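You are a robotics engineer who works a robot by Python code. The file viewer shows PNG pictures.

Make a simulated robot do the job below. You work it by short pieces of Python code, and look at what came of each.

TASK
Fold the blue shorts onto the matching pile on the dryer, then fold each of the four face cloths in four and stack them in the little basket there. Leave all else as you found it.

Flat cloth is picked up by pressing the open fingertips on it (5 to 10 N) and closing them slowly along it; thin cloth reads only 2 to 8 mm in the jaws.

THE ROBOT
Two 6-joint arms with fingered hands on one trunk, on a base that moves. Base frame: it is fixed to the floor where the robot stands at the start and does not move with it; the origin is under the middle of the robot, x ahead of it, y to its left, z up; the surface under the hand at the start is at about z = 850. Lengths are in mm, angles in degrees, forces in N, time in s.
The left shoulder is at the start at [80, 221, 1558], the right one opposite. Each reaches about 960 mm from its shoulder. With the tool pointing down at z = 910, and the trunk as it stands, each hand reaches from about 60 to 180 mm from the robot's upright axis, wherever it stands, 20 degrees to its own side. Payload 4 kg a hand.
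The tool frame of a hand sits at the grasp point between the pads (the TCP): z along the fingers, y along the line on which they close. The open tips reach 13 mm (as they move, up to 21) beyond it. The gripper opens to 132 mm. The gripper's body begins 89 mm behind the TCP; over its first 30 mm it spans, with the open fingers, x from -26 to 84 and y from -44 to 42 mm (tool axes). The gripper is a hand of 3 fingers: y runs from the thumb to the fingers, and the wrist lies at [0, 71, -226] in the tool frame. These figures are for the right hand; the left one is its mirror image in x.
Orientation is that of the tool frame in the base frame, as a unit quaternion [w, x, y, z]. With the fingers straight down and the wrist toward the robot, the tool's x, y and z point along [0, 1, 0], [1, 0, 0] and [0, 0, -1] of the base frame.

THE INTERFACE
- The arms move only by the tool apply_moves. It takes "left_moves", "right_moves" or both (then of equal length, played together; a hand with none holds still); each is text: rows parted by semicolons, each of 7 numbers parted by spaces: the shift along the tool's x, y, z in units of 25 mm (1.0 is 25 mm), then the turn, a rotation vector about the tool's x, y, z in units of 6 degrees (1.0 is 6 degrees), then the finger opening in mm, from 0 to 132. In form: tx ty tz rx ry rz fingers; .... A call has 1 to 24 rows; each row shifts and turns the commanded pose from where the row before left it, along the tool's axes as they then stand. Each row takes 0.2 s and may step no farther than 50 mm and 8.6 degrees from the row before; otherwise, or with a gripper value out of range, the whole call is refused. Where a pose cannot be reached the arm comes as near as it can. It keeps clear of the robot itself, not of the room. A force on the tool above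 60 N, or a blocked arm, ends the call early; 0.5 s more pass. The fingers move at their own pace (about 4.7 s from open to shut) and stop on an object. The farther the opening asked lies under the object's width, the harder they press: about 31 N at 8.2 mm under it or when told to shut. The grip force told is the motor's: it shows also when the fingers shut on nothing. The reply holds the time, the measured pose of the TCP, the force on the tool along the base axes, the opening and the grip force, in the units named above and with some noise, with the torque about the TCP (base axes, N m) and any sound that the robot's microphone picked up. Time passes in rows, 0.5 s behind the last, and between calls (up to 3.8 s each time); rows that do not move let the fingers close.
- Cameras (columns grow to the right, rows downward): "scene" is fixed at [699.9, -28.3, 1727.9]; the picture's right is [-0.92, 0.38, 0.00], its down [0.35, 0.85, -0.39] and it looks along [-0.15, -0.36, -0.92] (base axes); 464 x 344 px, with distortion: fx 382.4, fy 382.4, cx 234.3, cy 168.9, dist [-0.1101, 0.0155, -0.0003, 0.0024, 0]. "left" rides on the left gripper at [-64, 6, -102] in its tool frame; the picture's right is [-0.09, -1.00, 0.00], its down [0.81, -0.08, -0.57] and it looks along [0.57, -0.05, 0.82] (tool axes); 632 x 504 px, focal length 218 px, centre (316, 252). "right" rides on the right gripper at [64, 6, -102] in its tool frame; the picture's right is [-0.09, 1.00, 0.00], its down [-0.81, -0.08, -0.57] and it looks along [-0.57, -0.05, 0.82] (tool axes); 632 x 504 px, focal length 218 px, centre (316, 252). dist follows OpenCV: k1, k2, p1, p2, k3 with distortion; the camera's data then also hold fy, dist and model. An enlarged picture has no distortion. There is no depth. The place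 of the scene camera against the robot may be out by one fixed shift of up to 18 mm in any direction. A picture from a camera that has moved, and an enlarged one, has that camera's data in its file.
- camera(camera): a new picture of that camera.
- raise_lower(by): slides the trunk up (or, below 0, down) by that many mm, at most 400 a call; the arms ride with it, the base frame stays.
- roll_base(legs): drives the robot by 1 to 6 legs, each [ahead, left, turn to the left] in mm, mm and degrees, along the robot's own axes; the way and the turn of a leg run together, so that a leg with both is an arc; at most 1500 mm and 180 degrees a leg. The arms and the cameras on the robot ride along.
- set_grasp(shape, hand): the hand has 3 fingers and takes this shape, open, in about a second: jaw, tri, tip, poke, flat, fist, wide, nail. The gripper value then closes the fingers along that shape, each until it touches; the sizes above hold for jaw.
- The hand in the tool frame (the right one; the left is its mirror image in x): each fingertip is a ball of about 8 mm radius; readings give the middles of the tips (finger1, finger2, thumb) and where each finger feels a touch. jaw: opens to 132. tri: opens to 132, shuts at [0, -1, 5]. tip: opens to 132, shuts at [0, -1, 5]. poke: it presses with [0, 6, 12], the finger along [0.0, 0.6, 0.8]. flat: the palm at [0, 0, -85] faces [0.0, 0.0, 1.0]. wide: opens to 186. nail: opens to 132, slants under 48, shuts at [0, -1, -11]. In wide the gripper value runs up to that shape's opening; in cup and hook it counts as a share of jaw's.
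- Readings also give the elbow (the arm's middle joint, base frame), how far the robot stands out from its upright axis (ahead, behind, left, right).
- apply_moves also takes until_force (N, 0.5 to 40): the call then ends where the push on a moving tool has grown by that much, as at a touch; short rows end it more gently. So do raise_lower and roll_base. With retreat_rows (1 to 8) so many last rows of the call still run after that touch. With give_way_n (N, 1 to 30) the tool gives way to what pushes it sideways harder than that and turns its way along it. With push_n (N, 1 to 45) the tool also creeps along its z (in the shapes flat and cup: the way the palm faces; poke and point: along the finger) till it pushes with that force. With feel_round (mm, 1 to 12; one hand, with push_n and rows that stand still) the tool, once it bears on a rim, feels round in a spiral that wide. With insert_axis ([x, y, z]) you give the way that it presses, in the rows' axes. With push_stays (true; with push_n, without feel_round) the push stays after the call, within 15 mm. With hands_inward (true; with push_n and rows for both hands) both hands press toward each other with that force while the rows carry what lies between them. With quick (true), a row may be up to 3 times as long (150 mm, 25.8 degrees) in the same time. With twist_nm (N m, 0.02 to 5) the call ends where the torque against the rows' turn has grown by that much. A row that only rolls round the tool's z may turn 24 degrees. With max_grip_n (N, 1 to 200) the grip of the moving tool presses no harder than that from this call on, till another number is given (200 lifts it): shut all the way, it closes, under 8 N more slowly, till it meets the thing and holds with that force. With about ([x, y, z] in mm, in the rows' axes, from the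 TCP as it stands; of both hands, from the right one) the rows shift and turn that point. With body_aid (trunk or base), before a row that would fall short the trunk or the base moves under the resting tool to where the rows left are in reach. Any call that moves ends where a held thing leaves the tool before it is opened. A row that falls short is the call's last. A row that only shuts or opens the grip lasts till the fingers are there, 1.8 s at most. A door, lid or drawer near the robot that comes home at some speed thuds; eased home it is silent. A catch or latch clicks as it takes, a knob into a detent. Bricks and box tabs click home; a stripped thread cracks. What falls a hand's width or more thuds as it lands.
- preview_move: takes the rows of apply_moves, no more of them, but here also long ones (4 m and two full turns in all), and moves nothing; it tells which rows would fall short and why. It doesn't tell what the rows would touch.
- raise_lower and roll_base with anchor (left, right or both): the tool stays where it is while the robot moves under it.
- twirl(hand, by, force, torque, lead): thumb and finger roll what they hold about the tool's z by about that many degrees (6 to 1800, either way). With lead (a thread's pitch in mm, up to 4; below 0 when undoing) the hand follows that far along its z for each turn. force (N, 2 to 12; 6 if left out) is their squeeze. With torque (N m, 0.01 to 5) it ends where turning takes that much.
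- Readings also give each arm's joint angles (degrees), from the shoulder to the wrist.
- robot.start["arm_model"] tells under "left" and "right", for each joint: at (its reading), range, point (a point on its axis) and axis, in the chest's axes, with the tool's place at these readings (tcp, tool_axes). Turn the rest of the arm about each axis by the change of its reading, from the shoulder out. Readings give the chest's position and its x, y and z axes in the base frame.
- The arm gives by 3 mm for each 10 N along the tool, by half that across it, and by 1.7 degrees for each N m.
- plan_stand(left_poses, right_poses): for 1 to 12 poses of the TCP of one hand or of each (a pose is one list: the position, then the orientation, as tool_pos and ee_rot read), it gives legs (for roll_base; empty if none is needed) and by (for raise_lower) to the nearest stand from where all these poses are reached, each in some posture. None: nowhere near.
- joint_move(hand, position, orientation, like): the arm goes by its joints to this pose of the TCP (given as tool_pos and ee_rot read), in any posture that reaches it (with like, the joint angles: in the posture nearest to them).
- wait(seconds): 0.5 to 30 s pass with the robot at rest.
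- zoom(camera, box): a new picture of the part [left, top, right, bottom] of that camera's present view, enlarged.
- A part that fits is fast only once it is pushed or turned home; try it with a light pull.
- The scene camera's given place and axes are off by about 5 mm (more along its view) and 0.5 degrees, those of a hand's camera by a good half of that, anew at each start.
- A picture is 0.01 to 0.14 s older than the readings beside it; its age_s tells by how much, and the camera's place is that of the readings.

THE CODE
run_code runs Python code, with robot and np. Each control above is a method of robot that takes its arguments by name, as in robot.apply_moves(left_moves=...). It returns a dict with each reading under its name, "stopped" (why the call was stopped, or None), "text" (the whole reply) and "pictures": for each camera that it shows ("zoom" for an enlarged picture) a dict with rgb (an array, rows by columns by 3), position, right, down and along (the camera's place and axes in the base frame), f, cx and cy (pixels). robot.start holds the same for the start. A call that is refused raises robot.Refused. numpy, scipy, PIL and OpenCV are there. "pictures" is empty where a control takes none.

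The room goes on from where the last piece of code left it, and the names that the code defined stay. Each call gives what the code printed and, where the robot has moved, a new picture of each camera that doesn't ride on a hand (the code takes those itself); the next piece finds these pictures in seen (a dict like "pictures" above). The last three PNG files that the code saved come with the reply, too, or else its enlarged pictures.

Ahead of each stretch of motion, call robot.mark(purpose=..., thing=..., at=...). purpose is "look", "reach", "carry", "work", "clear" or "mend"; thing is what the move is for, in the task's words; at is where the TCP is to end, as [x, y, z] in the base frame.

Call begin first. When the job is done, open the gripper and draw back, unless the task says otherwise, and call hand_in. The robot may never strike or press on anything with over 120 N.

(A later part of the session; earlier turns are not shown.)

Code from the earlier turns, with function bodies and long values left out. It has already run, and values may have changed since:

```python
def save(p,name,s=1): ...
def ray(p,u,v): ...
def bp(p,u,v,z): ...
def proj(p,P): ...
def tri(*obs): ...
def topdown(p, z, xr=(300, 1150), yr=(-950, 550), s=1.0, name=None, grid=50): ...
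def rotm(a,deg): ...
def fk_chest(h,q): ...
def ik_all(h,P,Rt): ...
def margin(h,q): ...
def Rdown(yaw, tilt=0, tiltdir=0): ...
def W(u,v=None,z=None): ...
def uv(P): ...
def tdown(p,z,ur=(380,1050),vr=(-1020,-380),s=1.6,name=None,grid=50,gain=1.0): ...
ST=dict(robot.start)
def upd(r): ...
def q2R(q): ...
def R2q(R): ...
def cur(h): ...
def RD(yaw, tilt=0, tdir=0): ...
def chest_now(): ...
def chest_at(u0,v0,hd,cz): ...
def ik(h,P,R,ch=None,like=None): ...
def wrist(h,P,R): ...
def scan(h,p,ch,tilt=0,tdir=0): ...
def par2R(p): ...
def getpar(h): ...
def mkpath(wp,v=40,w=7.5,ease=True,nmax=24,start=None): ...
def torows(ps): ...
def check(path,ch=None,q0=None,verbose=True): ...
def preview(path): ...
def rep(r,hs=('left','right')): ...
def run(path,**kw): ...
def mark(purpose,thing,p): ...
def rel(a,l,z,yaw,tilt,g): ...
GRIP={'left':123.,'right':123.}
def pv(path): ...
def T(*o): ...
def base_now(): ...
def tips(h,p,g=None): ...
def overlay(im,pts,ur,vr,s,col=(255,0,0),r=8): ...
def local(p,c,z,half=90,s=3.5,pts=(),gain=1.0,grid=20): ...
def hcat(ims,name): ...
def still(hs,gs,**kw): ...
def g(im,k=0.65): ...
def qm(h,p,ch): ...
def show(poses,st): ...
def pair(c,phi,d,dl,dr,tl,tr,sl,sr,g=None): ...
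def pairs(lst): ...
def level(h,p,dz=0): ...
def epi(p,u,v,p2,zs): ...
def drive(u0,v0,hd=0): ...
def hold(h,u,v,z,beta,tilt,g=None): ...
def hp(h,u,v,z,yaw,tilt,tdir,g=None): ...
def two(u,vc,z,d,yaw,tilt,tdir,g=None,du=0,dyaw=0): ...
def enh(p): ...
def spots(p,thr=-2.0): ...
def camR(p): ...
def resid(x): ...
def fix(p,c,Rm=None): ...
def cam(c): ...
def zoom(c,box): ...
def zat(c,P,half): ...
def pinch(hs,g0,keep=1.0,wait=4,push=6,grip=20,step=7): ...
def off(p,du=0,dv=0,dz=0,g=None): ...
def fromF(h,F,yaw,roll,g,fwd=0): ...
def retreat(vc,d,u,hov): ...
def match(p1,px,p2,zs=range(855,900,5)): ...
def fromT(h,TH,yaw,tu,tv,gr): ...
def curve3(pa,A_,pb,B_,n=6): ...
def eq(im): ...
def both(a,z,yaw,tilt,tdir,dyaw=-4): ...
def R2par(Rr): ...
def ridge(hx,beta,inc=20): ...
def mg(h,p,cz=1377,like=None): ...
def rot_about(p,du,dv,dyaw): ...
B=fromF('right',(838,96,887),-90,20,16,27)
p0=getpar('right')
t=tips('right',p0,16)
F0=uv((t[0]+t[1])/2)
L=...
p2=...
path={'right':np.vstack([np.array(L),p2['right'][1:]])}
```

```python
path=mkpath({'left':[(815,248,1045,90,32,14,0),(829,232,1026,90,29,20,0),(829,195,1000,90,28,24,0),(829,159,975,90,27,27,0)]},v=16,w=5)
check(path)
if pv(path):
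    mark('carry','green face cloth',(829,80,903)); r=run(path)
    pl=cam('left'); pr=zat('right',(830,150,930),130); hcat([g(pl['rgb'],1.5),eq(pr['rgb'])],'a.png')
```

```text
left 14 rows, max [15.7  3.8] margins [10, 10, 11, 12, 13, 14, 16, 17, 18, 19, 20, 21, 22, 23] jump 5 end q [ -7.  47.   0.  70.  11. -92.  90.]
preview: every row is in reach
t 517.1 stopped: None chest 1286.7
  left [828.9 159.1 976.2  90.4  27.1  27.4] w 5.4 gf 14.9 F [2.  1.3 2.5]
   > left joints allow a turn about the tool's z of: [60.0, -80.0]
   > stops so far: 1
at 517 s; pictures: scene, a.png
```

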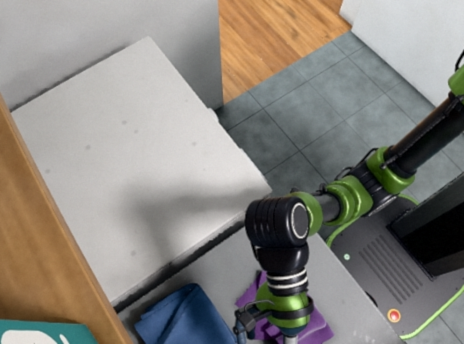

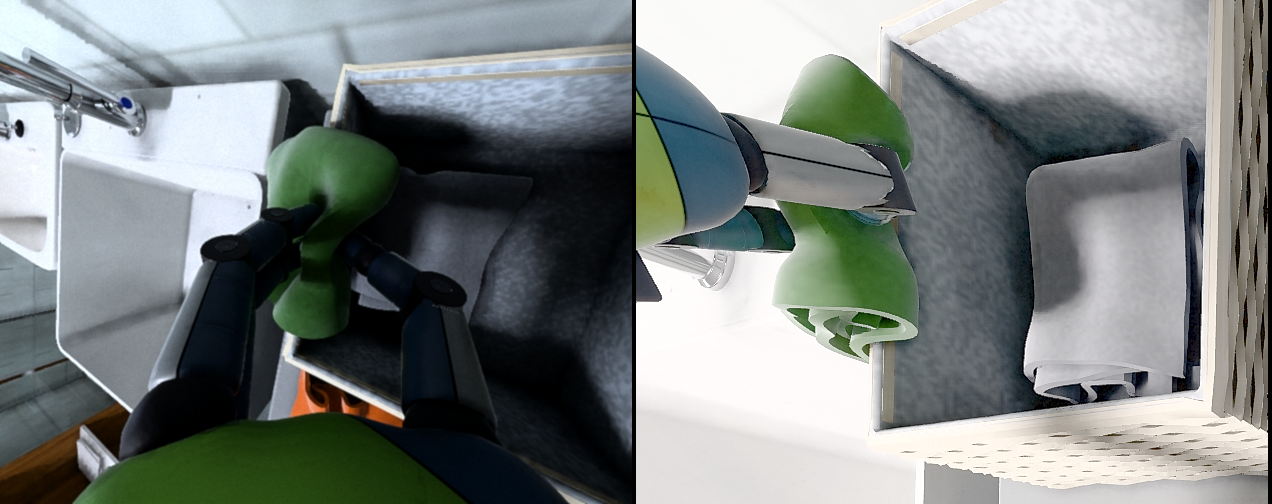

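```python
pr2=zat('right',(772,160,965),42); pl2=zoom('left',(230,110,450,350)); hcat([eq(pl2['rgb']),eq(pr2['rgb'])],'a.png')
print(uv(bp(pr,875-636,432,950)).round(),uv(bp(pr,882-636,30,950)).round(),uv(bp(pl,345,67,950)).round(),uv(bp(pl,281,358,950)).round())
```

```text
[734. 171. 950.] [935. 174. 950.] [938. 176. 950.] [728. 181. 950.]
at 517 s; pictures: a.png
```

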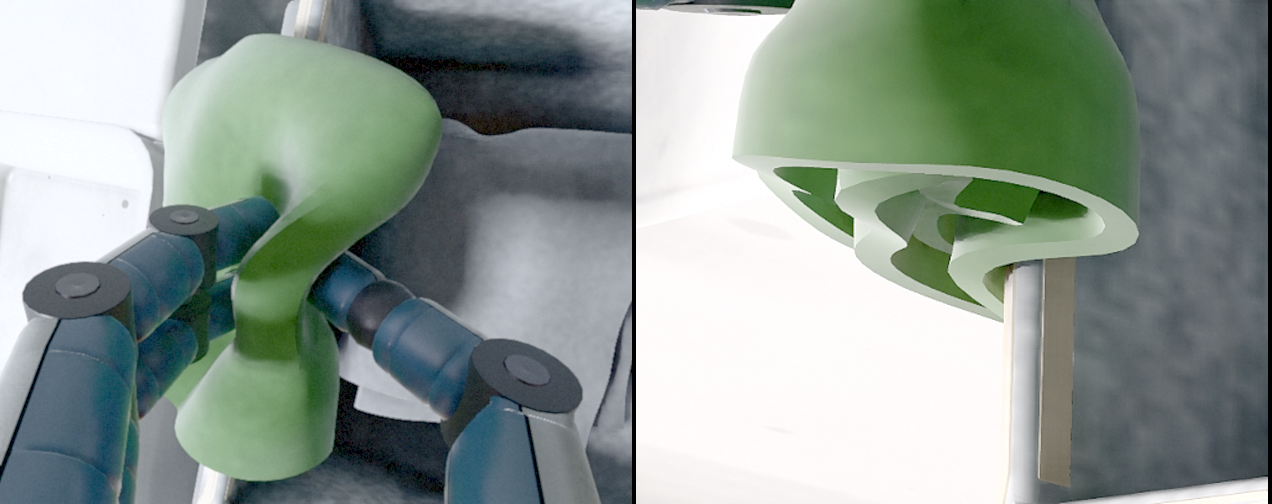

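```python
path=mkpath({'left':[(829,130,960,90,27,30,0),(829,104,936,90,27,29,0),(829,84,912,90,27,23,0)]},v=11,w=5)
check(path)
if pv(path):
    r=run(path)
    pl=cam('left'); pr=zat('right',(830,110,900),110); hcat([g(pl['rgb'],1.6),eq(pr['rgb'])],'a.png')
```

```text
left 12 rows, max [9.8 2. ] margins [23, 24, 25, 26, 27, 28, 29, 30, 31, 32, 33, 34] jump 2 end q [-12.  46.   0.  62.  12. -81.  94.]
preview: every row is in reach
t 520.0 stopped: None chest 1286.6
  left [828.8  83.1 911.7  89.8  27.   22.7] w 5.4 gf 15.2 F [1.6 0.4 0.8]
   > left joints allow a turn about the tool's z of: [70.0, -70.0]
   > stops so far: 1
at 520 s; pictures: scene, a.png
```

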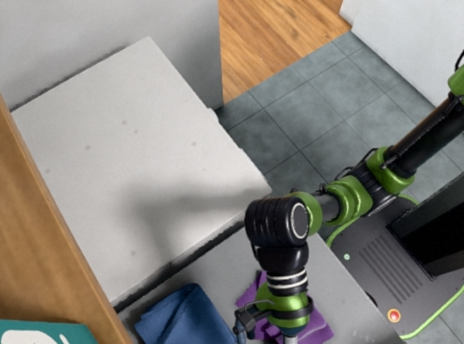

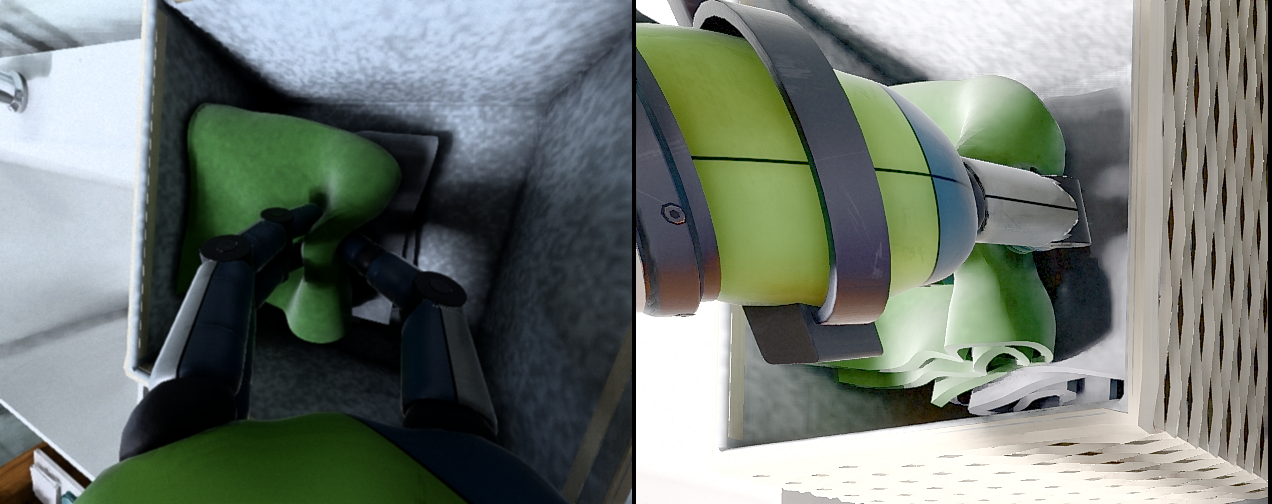

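```python
pl2=zoom('left',(150,80,470,360)); pr2=zat('right',(775,110,895),60); hcat([eq(pl2['rgb']),eq(pr2['rgb'])],'a.png')
hcat([tdown(pl,880,(740,930),(-30,190),2.6,grid=20,gain=2.0),tdown(pl,905,(740,930),(-30,190),2.6,grid=20,gain=2.0)],'b.png'); print(uv(pl['position']))
```

```text
[ 840.58592051   45.46745111 1030.42755193]
at 520 s; pictures: a.png, b.png
```

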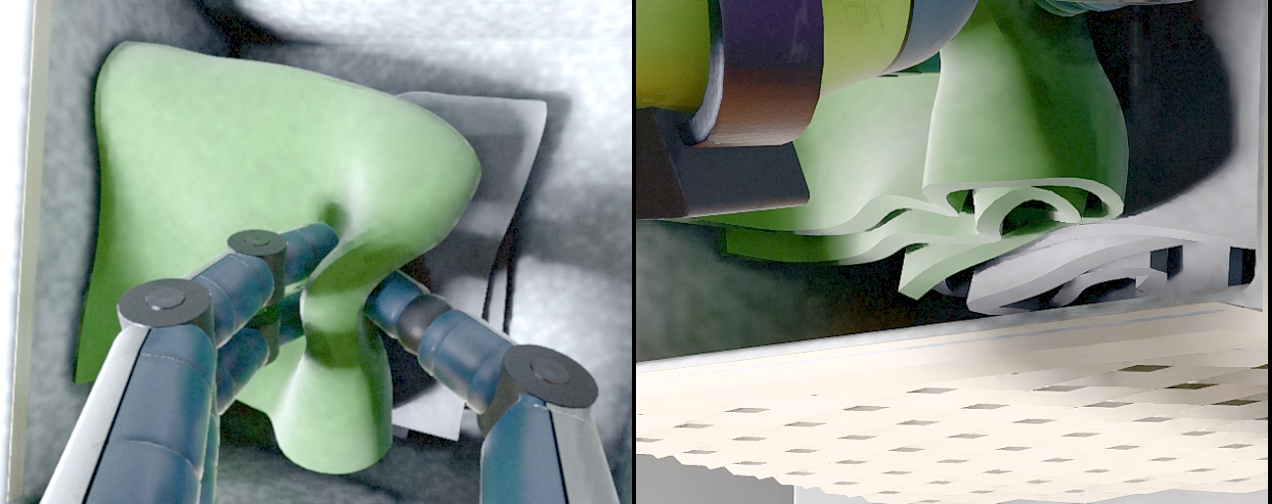

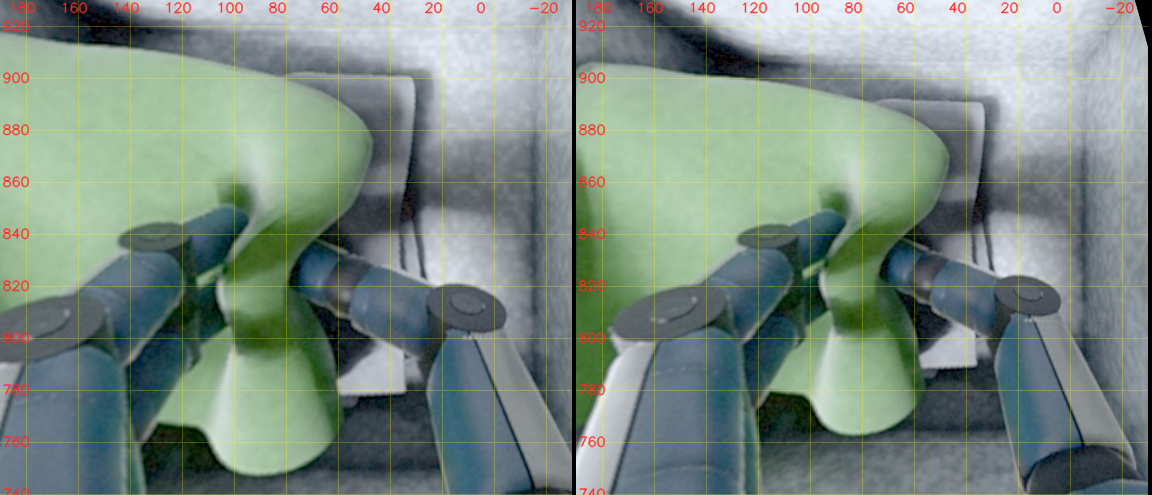

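```python
path=mkpath({'left':[(829,75,916,90,27,20,0),(829,68,908,90,27,14,0)]},v=6,w=4); check(path); r=run(path)
pl=cam('left'); pl2=zoom('left',(150,80,470,360)); pr2=zat('right',(800,110,895),85); hcat([eq(pl2['rgb']),eq(pr2['rgb'])],'a.png')
```

```text
left 6 rows, max [4.8 2.8] margins [33, 33, 33, 34, 34, 35] jump 3 end q [-10.  45.   0.  63.  22. -80.  92.]
t 521.6 stopped: None chest 1286.6
  left [828.8  68.6 908.2  90.   26.8  14.3] w 5.4 gf 14.7 F [1.8 0.8 2.5]
   > left joints allow a turn about the tool's z of: [80.0, -70.0]
   > stops so far: 1
at 522 s; pictures: scene, a.png
```

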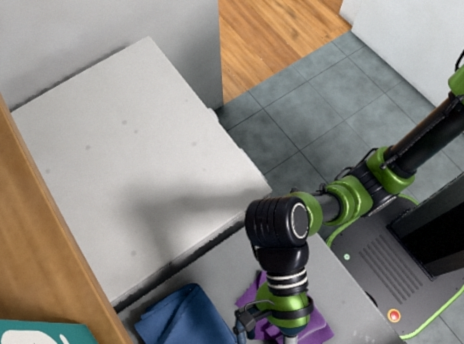

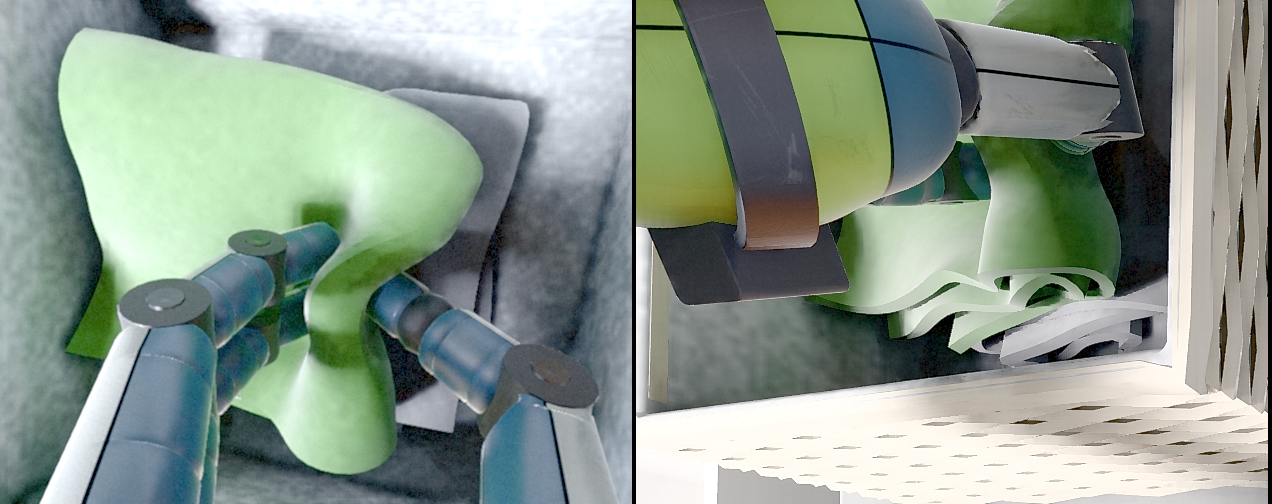

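```python
path=mkpath({'left':[(828,56,918,90,27,2,28),(824,48,936,90,27,-4,28),(810,52,970,90,28,-2,30),(772,70,1015,90,28,0,34)]},v=14,w=5); check(path)
if pv(path):
    mark('clear','green face cloth',path['left'][-1])
    still(('left',),[27,27,27,27]); r=run(path)
    pl=zat('left',(830,90,890),110); pr=zat('right',(830,100,890),105); hcat([eq(pl['rgb']),eq(pr['rgb'])],'a.png')
    hcat([tdown(pl,895,(730,940),(-30,190),2.8,grid=20,gain=1.8)],'b.png')
```

```text
left 14 rows, max [12.7  4.5] margins [35, 35, 35, 34, 33, 32, 30, 29, 27, 25, 23, 21, 19, 19] jump 5 end q [ -6.  41.   0.  88.  37. -96. 101.]
preview: every row is in reach
t 523.7 stopped: None chest 1286.6
  left [829.   67.8 907.6  90.   26.8  14.1] w 19.2 gf 1.8 F [ 1.2 -0.9  0.1]
   > left_mean force: [1.59, -0.3, 0.83]
   > right_mean force: [-0.17, 0.13, -0.06]
   > left joints allow a turn about the tool's z of: [80.0, -70.0]
   > stops so far: 1
t 527.0 stopped: None chest 1286.6
  left [ 772.6   70.1 1014.2   89.9   28.1   -0.7] w 33.2 gf 0.0 F [ 1.1  0.  -1.6]
   > left joints allow a turn about the tool's z of: [30.0, -70.0]
   > stops so far: 1
at 527 s; pictures: scene, a.png, b.png
```

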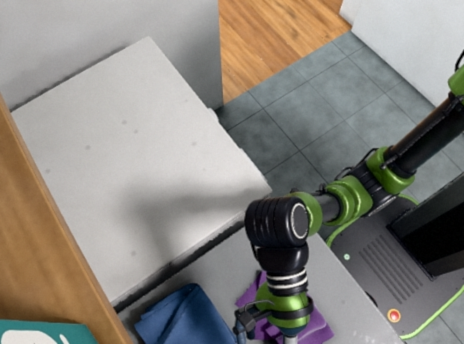

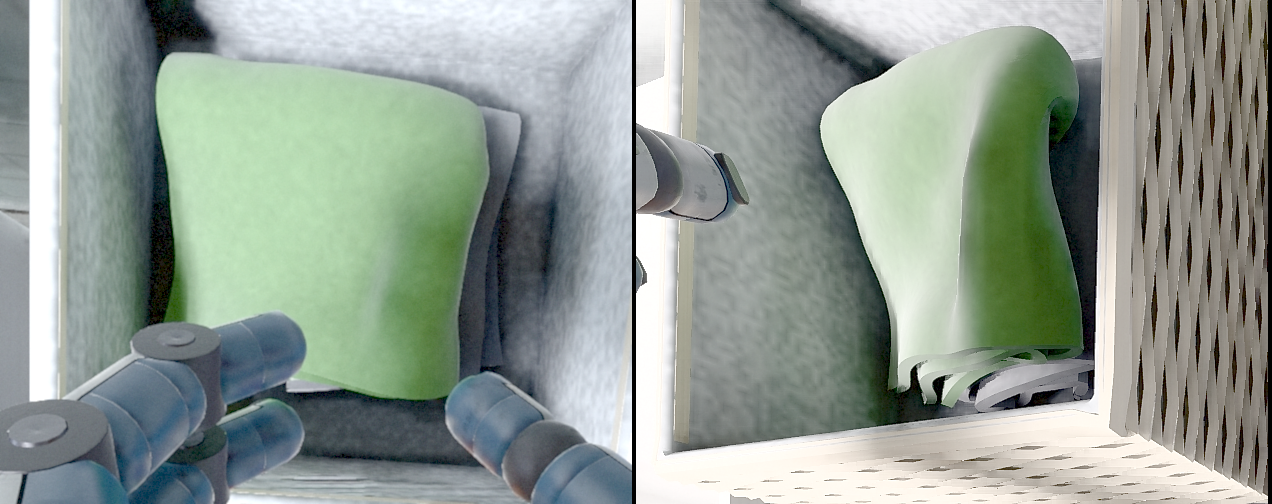

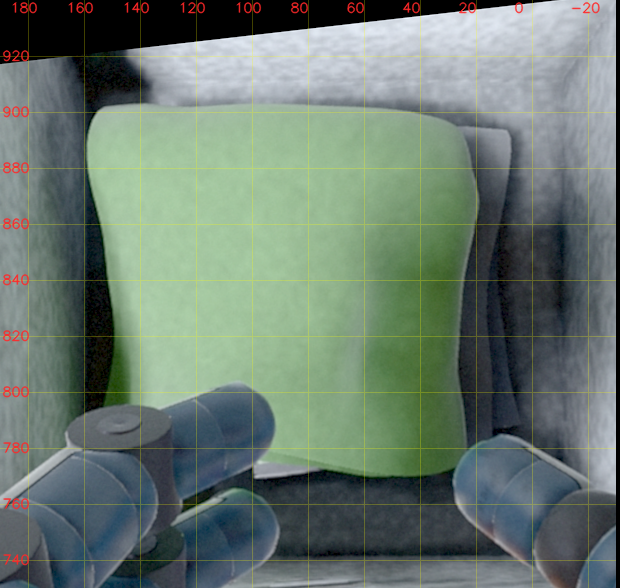

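```python
print('green far-right',T((pl,470,105),(pr,1045-636,35)),'near-right',T((pl,452,393),(pr,1082-636,350)),'far-left',T((pl,163,60),(pr,826-636,105)))
path=mkpath({'left':[(700,10,1010,90,28,-4,36),(620,-30,975,90,26,-6,36)],'right':[(640,-215,990,-90,32,16,36),(620,-260,960,-90,30,14,36)]},v=24,w=6); check(path)
if pv(path):
    mark('reach','far corners of the purple face cloth',path['right'][-1]); r=run(path)
    pl=zat('left',(570,-150,860),110); pr=zat('right',(575,-160,860),110); ps=zat('scene',(570,-160,860),120)
    hcat([eq(pl['rgb']),eq(pr['rgb'])],'a.png')
    hcat([tdown(pl,856,(470,680),(-280,-40),2.5,grid=20,gain=1.8),tdown(pr,856,(470,680),(-280,-40),2.5,grid=20,gain=1.8)],'b.png'); hcat([eq(ps['rgb'])],'c.png')
```

```text
green far-right (array([887.5,  33.3, 910.9]), [0.0, 0.0]) near-right (array([775.6,  25.7, 897.9]), [1.5, 1.5]) far-left (array([892.3, 152.7, 907.4]), [0.3, 0.3])
left 10 rows, max [23.4  0.9] margins [19, 19, 19, 19, 18, 19, 19, 19, 20, 20] jump 4 end q [-18.  21.   0. 114.  36. -94. 115.]
right 10 rows, max [19.4  1.1] margins [19, 18, 16, 14, 13, 12, 11, 10, 9, 9] jump 2 end q [  18.   17.    0.  114.   64. -106.   93.]
preview: every row is in reach
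t 530.2 stopped: None chest 1286.6
  left [620.4 -31.3 974.7  90.3  25.9  -5.7] w 34.8 gf 0.1 F [ 1.  -0.2 -0.9]
  right [ 619.8 -259.2  960.1  -89.9   30.1   14.2] w 36.2 gf 0.0 F [-0.2  0.3  0.2]
   > left joints allow a turn about the tool's z of: [30.0, -60.0]
   > right joints allow a turn about the tool's z of: [80.0, -10.0]
   > stops so far: 1
at 530 s; pictures: scene, a.png, b.png, c.png
```

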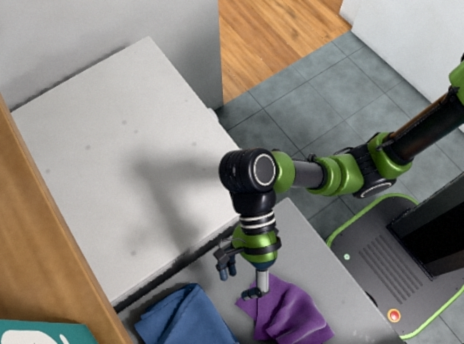

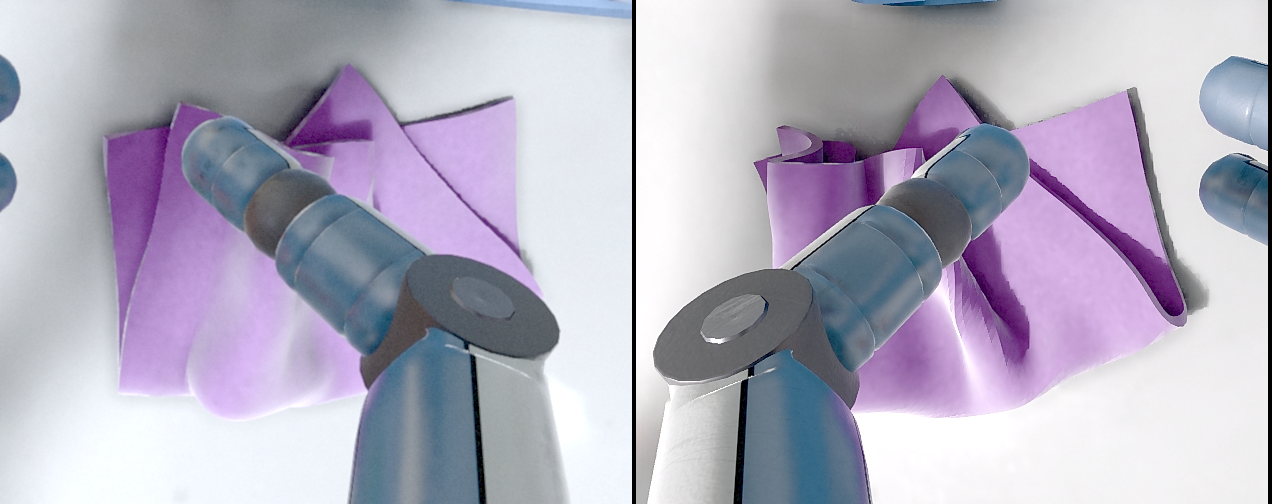

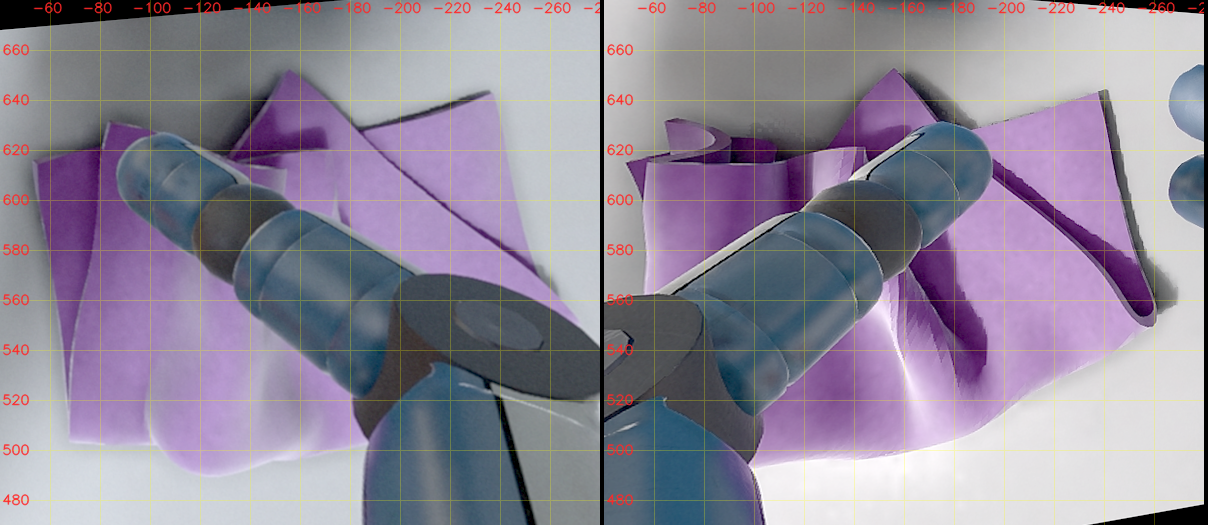

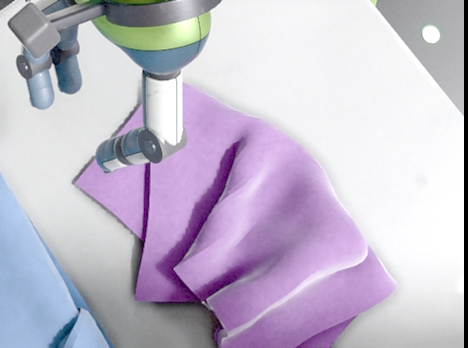

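```python
for n,a,b_ in (('lower L',(104,137),(754-636,163)),('upper L',(180,103),(778-636,127)),('upper R',(348,65),(943-636,75)),('lower R',(514,98),(1130-636,91)),('cross R',(404,128),(1012-636,132))):
    print(n,T((pl,*a),(pr,*b_)))
pl2=zat('left',(600,-80,865),50); pr2=zat('right',(605,-85,868),45); hcat([eq(pl2['rgb']),eq(pr2['rgb'])],'a.png')
pl3=zat('left',(610,-210,860),50); pr3=zat('right',(605,-215,860),50); hcat([eq(pl3['rgb']),eq(pr3['rgb'])],'b.png')
print('upper R side edge'); _=curve3(pl,[(375,92),(404,128),(440,180),(480,228),(520,265)],pr,[(965-636,98),(1012-636,150),(1035-636,178),(1080-636,212),(1130-636,262),(1172-636,318)],5)
```

```text
lower L (array([615.2, -52.8, 859.3]), [0.5, 0.5])
upper L (array([631.4, -79.7, 869.9]), [0.2, 0.2])
upper R (array([ 652.2, -155.8,  855.4]), [0.5, 0.5])
lower R (array([ 643. , -238.5,  854.1]), [0.1, 0.1])
cross R (array([ 627.1, -187. ,  854. ]), [0.4, 0.4])
upper R side edge
(array([ 641.1, -168.5,  857.5]), [0.1, 0.1])
(array([ 623.5, -186.2,  859.8]), [0.1, 0.1])
(array([ 604. , -205.5,  859.6]), [0.1, 0.1])
(array([ 584.8, -228.3,  858.3]), [0.1, 0.1])
(array([ 569.1, -246.2,  865.3]), [0.0, 0.0])
at 530 s; pictures: a.png, b.png
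```

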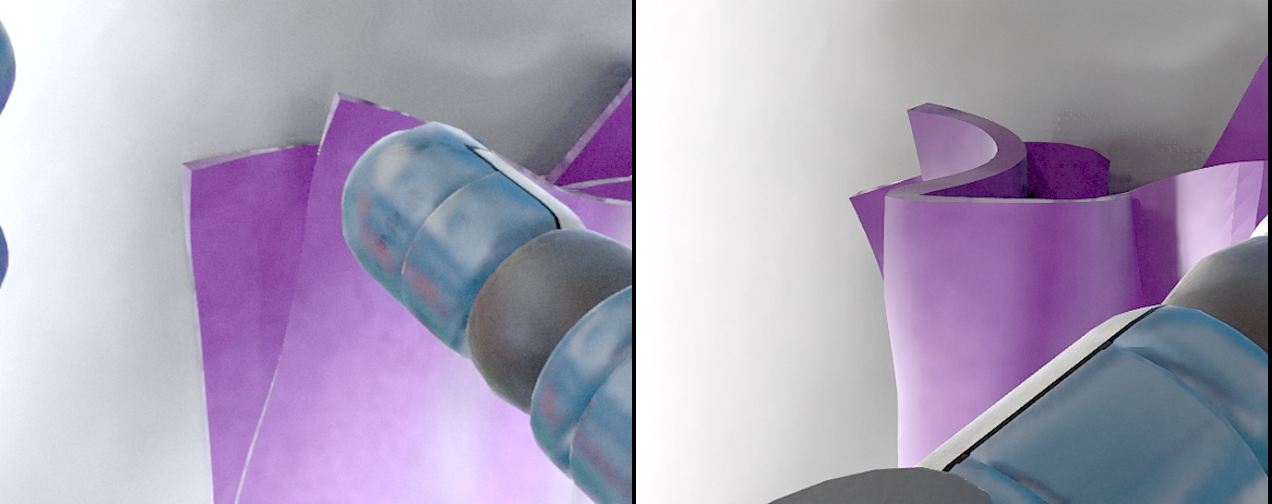

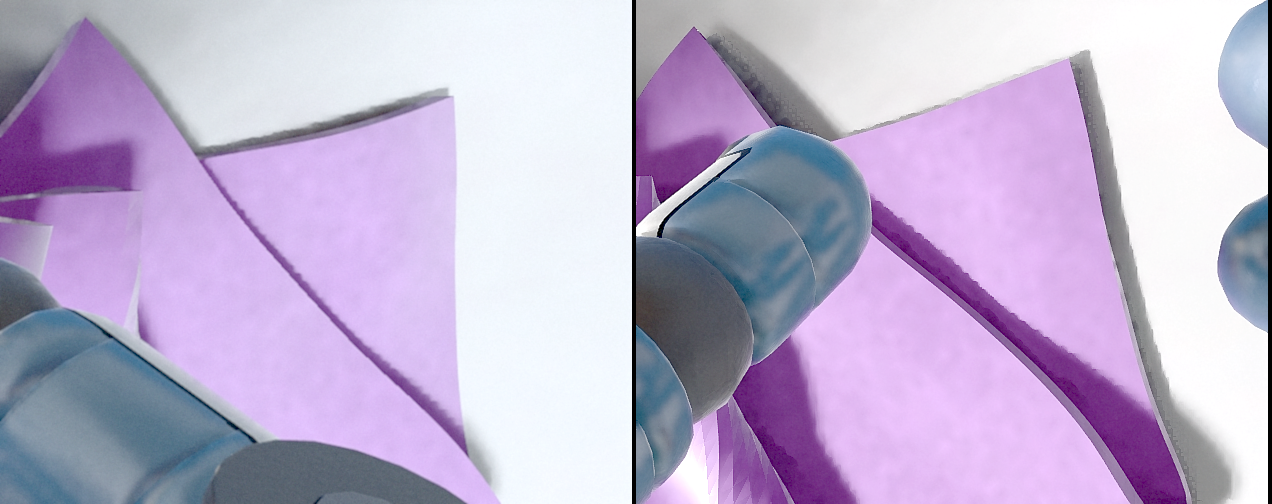

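```python
r=robot.raise_lower(by=160,anchor='both'); rep(r)
B=fromF('right',(619,-235,866),-80,3,12,2); print(B.round(1),[uv(t).round() for t in tips('right',B)])
PLh=fromF('left',(594,-61,905),93,25,20,6); print(PLh.round(1))
path=mkpath({'right':[(618,-228,905,-82,12,6,14),tuple(B)],'left':[(610,-20,950,90,20,-12,30),(600,-25,935,92,14,-18,24)]},v=16,w=6); check(path)
if pv(path):
    mark('reach','far right corner of the purple face cloth',B); r=run(path)
    pl=zat('left',(612,-215,860),55); pr=zat('right',(615,-215,858),50); hcat([eq(pl['rgb']),eq(pr['rgb'])],'a.png')
```

```text
t 533.1 stopped: None chest 1446.0
  left [620.5 -31.2 974.2  90.3  25.9  -5.7] w 34.8 gf 0.1 F [ 0.8 -0.1 -1.2]
  right [ 619.6 -258.4  959.3  -89.9   30.1   14.2] w 36.2 gf 0.1 F [-0.2  0.1  0. ]
   > stops so far: 1
[ 616.4 -221.5  871.6  -80.     1.5    3.    12. ] [array([ 631., -233.,  866.]), array([ 607., -237.,  866.]), array([ 614., -208.,  868.])]
[593.8 -75.2 917.2  93.    7.3 -25.   20. ]
right 9 rows, max [13.4  4.6] margins [21, 20, 18, 17, 15, 14, 13, 13, 13] jump 5 end q [   6.   23.    0.   70.   42. -102.   78.]
left 9 rows, max [7.2 3.4] margins [40, 40, 40, 39, 38, 38, 38, 37, 37] jump 3 end q [-11.  11.   0.  92.  55. -77.  98.]
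preview: every row is in reach
t 535.3 stopped: None chest 1446.0
  right [ 616.5 -221.6  872.6  -80.3    1.3    2.8] w 12.4 gf 0.1 F [0.4 0.2 0.5]
  left [600.3 -24.4 935.2  91.7  14.  -18. ] w 23.2 gf 0.0 F [ 1.2 -0.4 -0.9]
   > left joints allow a turn about the tool's z of: [60.0, -60.0]
   > right joints allow a turn about the tool's z of: [90.0, -20.0]
   > stops so far: 1
at 535 s; pictures: scene, a.png
```

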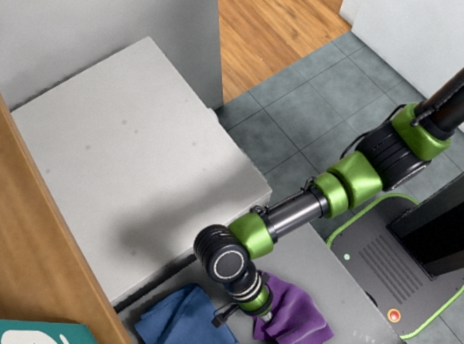

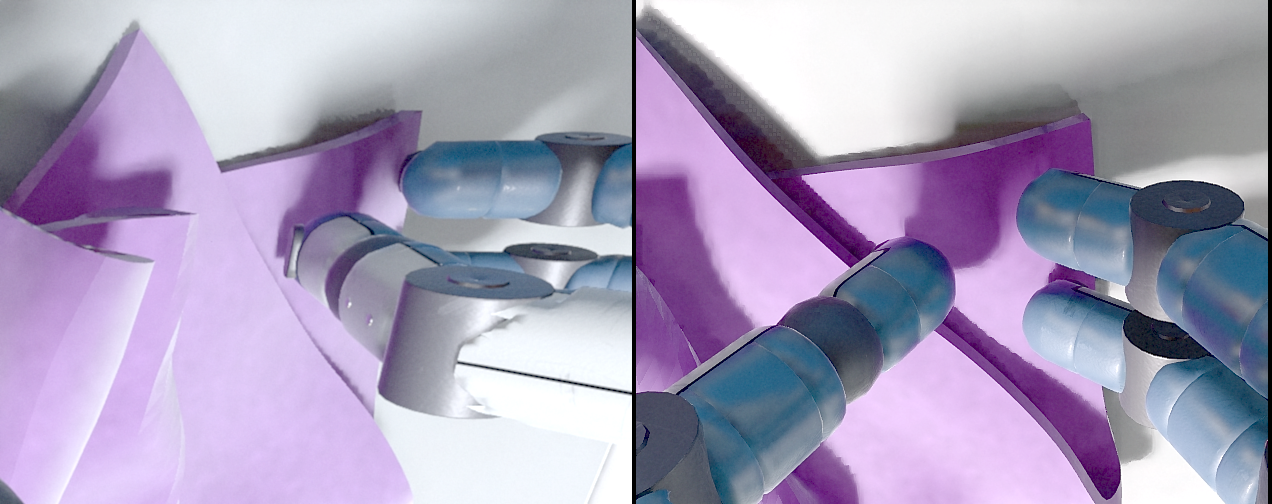

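```python
p0=getpar('right'); t=tips('right',p0,12); F0=uv((t[0]+t[1])/2)
L=[p0,fromF('right',F0+[0,0,-1.5],-80,1,12,1),fromF('right',F0+[0,0,-2.5],-80,0,12,1)]+[fromF('right',F0+[0,0,-2.5],-80,0,gg,1) for gg in (12,12,17,22,27,32,37,42,44,44)]
path={'right':np.array(L)}; check(path)
mark('work','far right corner of the purple face cloth',L[-1]); r=run(path,push_n=4.5,max_grip_n=20)
print([uv(t).round(1) for t in tips('right',getpar('right'),44)],ST['right_fingertips'])
pl=zat('left',(612,-200,860),60); pr=zat('right',(615,-205,858),60); hcat([eq(pl['rgb']),eq(pr['rgb'])],'a.png')
```

```text
right 12 rows, max [2.5 1.9] margins [13, 13, 13, 13, 13, 13, 14, 14, 14, 14, 14, 14] jump 2 end q [   3.   22.    0.   72.   40. -101.   81.]
t 538.6 stopped: None chest 1446.0
  right [ 614.  -205.6  866.7  -79.9    0.9    0.2] w 42.2 gf 0.2 F [ 0.4 -1.4  5.4]
   > right joints allow a turn about the tool's z of: [90.0, -30.0]
   > stops so far: 1
[array([ 631.1, -233. ,  861.9]), array([ 607.5, -237.2,  861.5]), array([ 608.8, -176. ,  862.7])] [[11.3, 30.2, 4.1], [-12.2, 29.5, 4.7], [0.1, -30.0, 5.6]]
at 539 s; pictures: scene, a.png
```

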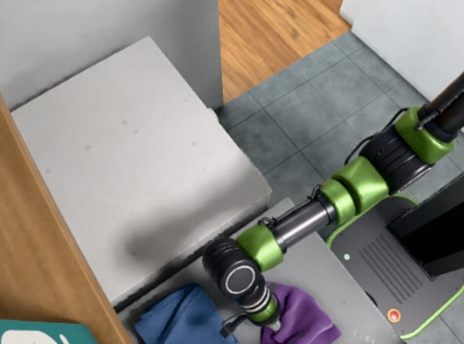

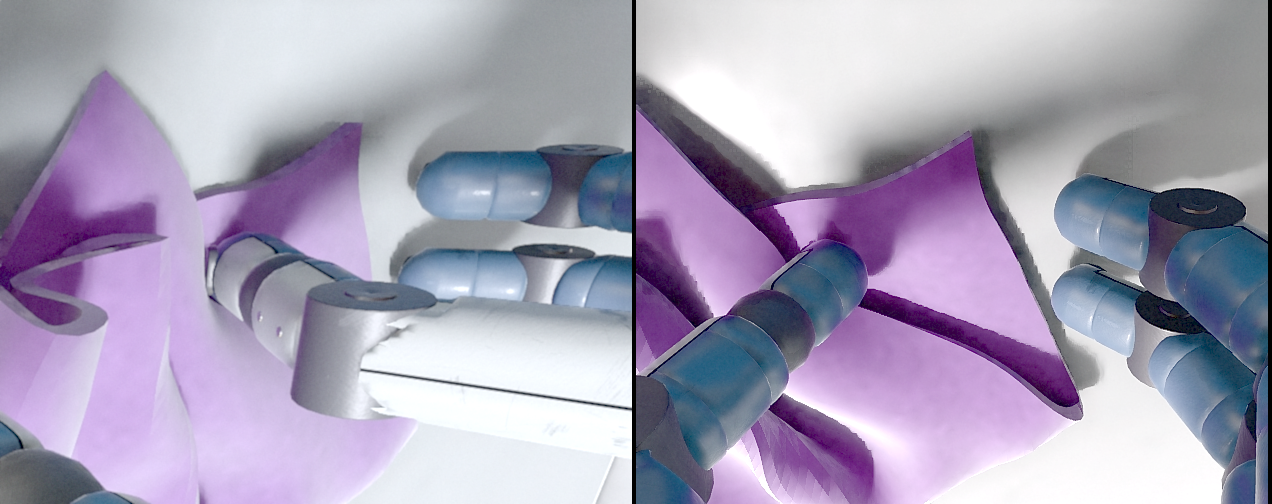

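```python
print('corner',T((pl,361,123),(pr,971-636,131)))
print('side'); _=curve3(pl,[(361,123),(360,170),(363,210),(370,270)],pr,[(971-636,131),(980-636,190),(1005-636,245),(1040-636,320),(1070-636,385)],4)
print('cross',T((pl,196,197),(pr,752-636,208)))
print('upper edge'); _=curve3(pl,[(150,130),(180,175),(198,220),(203,260)],pr,[(660-636,125),(700-636,170),(750-636,212),(795-636,255),(865-636,305),(960-636,340)],4)
```

```text
corner (array([ 642.6, -206.4,  855. ]), [0.7, 0.7])
side
(array([ 642.1, -206.6,  855.2]), [0.1, 0.1])
(array([ 631.3, -209.5,  856.3]), [0.1, 0.1])
(array([ 620.2, -215.7,  856.2]), [0.1, 0.1])
(array([ 608.4, -222.6,  856.2]), [0.1, 0.1])
cross (array([ 623.7, -159.3,  859.5]), [0.1, 0.1])
upper edge
(array([ 636.8, -144.2,  857.8]), [0.1, 0.1])
(array([ 629.2, -151.9,  859.7]), [0.0, 0.0])
(array([ 620.3, -160.4,  859.1]), [0.0, 0.0])
(array([ 609.7, -168.2,  856.8]), [0.0, 0.0])
at 539 s; pictures: none, as the robot has not moved
```

```python
p0=getpar('right'); th=uv(tips('right',p0,43)[2])
def aboutT(yaw,roll,gr,dz=0):
    e=np.array([np.cos(np.radians(yaw)),np.sin(np.radians(yaw))]); return fromT('right',th+[0,0,dz],yaw,1-roll*e[0],-roll*e[1],gr)
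L=[p0,aboutT(-79,-5,42,0.5),aboutT(-77,-8,36,0.5),aboutT(-75,-9,30,0.5),aboutT(-72,-10,24,0.5),aboutT(-70,-10,18,0.5),aboutT(-70,-9,18,0.5),aboutT(-70,-3,18,1),aboutT(-70,3,18,2.5)]
t=tips('right',L[-1],18); F0=uv((t[0]+t[1])/2); print(F0)
path={'right':np.array(L)}; check(path); r=run(path)
print([uv(t).round(1) for t in tips('right',getpar('right'),18)],ST['right_fingertips'])
pl=zat('left',(612,-190,860),55); pr=zat('right',(615,-190,858),55); hcat([eq(pl['rgb']),eq(pr['rgb'])],'a.png')
```

```text
[ 620.52389661 -208.38841138  862.64634347]
right 8 rows, max [3.6 6. ] margins [15, 14, 14, 13, 12, 12, 11, 9] jump 5 end q [   3.   25.    0.   66.   41. -105.   73.]
t 540.8 stopped: None chest 1445.9
  right [ 614.4 -192.2  866.9  -69.9   -0.1    2.8] w 13.4 gf 3.0 F [ 0.1 -0.2  0.7]
   > right joints allow a turn about the tool's z of: [100.0, -20.0]
   > stops so far: 1
[array([ 631.5, -203.8,  861.3]), array([ 609. , -212.1,  860.9]), array([ 608.5, -176.1,  863.7])] [[11.7, 10.5, 2.9], [-12.6, 10.4, 2.8], [-0.1, -10.0, 0.4]]
at 541 s; pictures: scene, a.png
```

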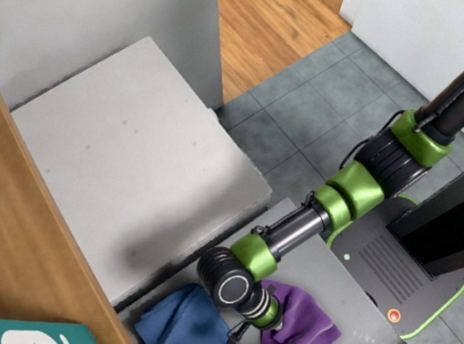

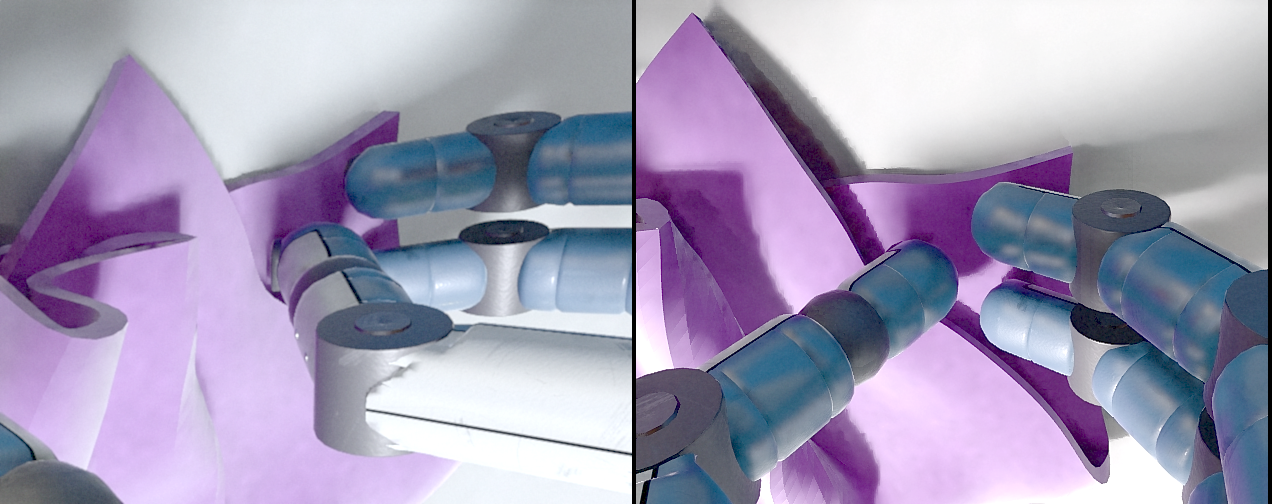

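```python
r=robot.camera(camera='right'); print([k for k in r.keys()]); print(r['text'][:900])
print('corner',T((pl,398,112),(pr,1072-636,150)))
print('side'); _=curve3(pl,[(398,112),(398,160),(397,240)],pr,[(1072-636,150),(1070-636,200),(1073-636,280),(1090-636,400)],3)
```

```text
['stopped', 'text', 'taken', 'pictures']
taken
corner (array([ 642.4, -206.8,  854.9]), [0.3, 0.3])
side
(array([ 642.1, -206.9,  855.1]), [0.0, 0.0])
(array([ 629. , -211.8,  855.5]), [0.1, 0.1])
(array([ 615. , -218.1,  854.9]), [0.1, 0.1])
at 541 s; pictures: none, as the robot has not moved
```

```python
r=still(('right',),[18,18])
print(ST['right_fingertips'])
rows=['0 0 0 0 0 0 18']*4; prev=18
for x in (23,28,33,38,41,41,41):
    rows.append('0 %.4f 0 0 0 0 %.1f'%(-(x-prev)/2/25,x)); prev=x
r=robot.apply_moves(right_moves='; '.join(rows),push_n=5); GRIP['right']=41.; rep(r,('right',)); print(ST['right_fingertips'],ST['right_touch'])
pl=zat('left',(612,-185,860),60); pr=zat('right',(615,-185,858),60); hcat([eq(pl['rgb']),eq(pr['rgb'])],'a.png')
```

```text
t 542.2 stopped: None chest 1446.0
  right [ 614.5 -192.5  866.9  -69.9   -0.1    2.8] w 10.4 gf 1.3 F [0.3 0.3 3. ]
   > left_mean force: [1.15, 0.14, -0.8]
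   > right_mean force: [0.07, 0.2, 1.7]
   > right joints allow a turn about the tool's z of: [100.0, -20.0]
   > stops so far: 1
[[11.4, 11.3, 4.6], [-12.1, 10.7, 3.2], [-0.2, -13.1, 4.0]]
t 545.0 stopped: None chest 1445.9
  right [ 610.4 -181.9  865.9  -69.9   -0.1    2.8] w 23.8 gf 4.5 F [ 0.3 -0.1  1.2]
   > left_mean force: [1.14, 0.18, -0.83]
   > right_mean force: [0.22, 0.13, 2.59]
   > right joints allow a turn about the tool's z of: [90.0, -20.0]
   > stops so far: 1
[[11.6, 15.3, 2.9], [-11.9, 13.6, 2.0], [0.0, -13.4, -0.3]] [None, [-11.4, 29.0, 12.4], None]
at 545 s; pictures: scene, a.png
```

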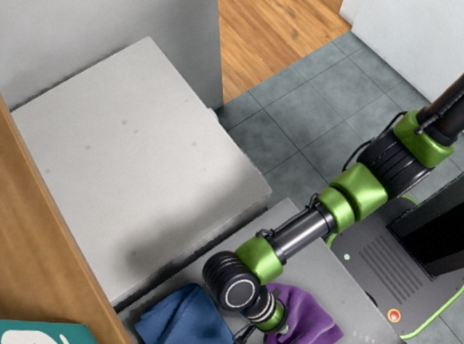

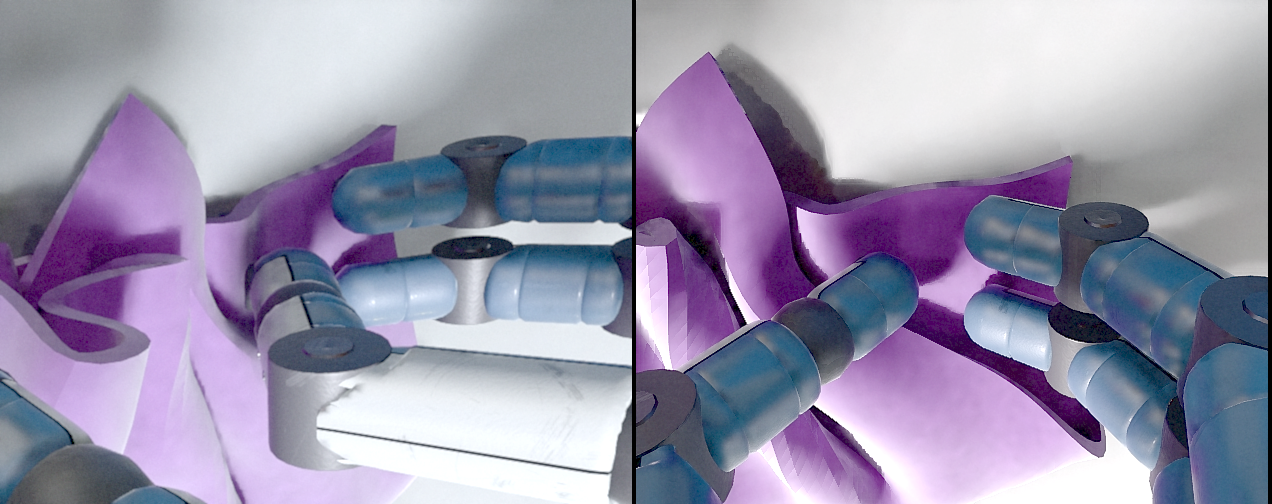

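```python
p0=getpar('right'); 
def aboutP(h,p,pt,yaw,roll,fwd,gr,d=(0,0,0)):
    X=np.array(p[:3])+uv(par2R(p)@np.array(pt,float))+np.array(d); e=np.array([np.cos(np.radians(yaw)),np.sin(np.radians(yaw))])
    q=np.array([0,0,0,yaw,fwd-roll*e[0],-roll*e[1],gr],float); q[:3]=X-uv(par2R(q)@np.array(pt,float)); return q
L=[p0]+[aboutP('right',p0,(0,15,3),-70,ro,1,41,(0,0,dz)) for ro,dz in ((6,1),(9,2),(9,2.5),(9,2.5),(9,2.5),(9,2.5))]
path={'right':np.array(L)}; check(path); r=run(path); print(ST['right_fingertips'])
P,R_=cur('right'); print([uv(P+R_@np.array(t)).round(1) for t in ST['right_fingertips']])
pl=zat('left',(612,-185,860),60); pr=zat('right',(615,-185,858),60); hcat([eq(pl['rgb']),eq(pr['rgb'])],'a.png')
```

```text
right 6 rows, max [1.8 3.1] margins [9, 8, 8, 8, 8, 8] jump 3 end q [   4.   26.    0.   63.   46. -106.   72.]
t 546.8 stopped: None chest 1446.0
  right [ 610.6 -182.5  869.5  -70.    -1.9    8.4] w 20.4 gf 0.6 F [0.4 0.4 1.3]
   > left_mean force: [1.15, 0.14, -0.8]
   > right_mean force: [0.24, 0.45, 1.06]
   > right joints allow a turn about the tool's z of: [100.0, -20.0]
   > stops so far: 1
[[12.0, 17.4, 5.4], [-12.4, 16.2, 5.0], [-0.1, -18.8, 3.9]]
[array([ 627.6, -193.8,  861.8]), array([ 604.3, -201.1,  861.9]), array([ 604. , -164.5,  868.4])]
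at 547 s; pictures: scene, a.png
```

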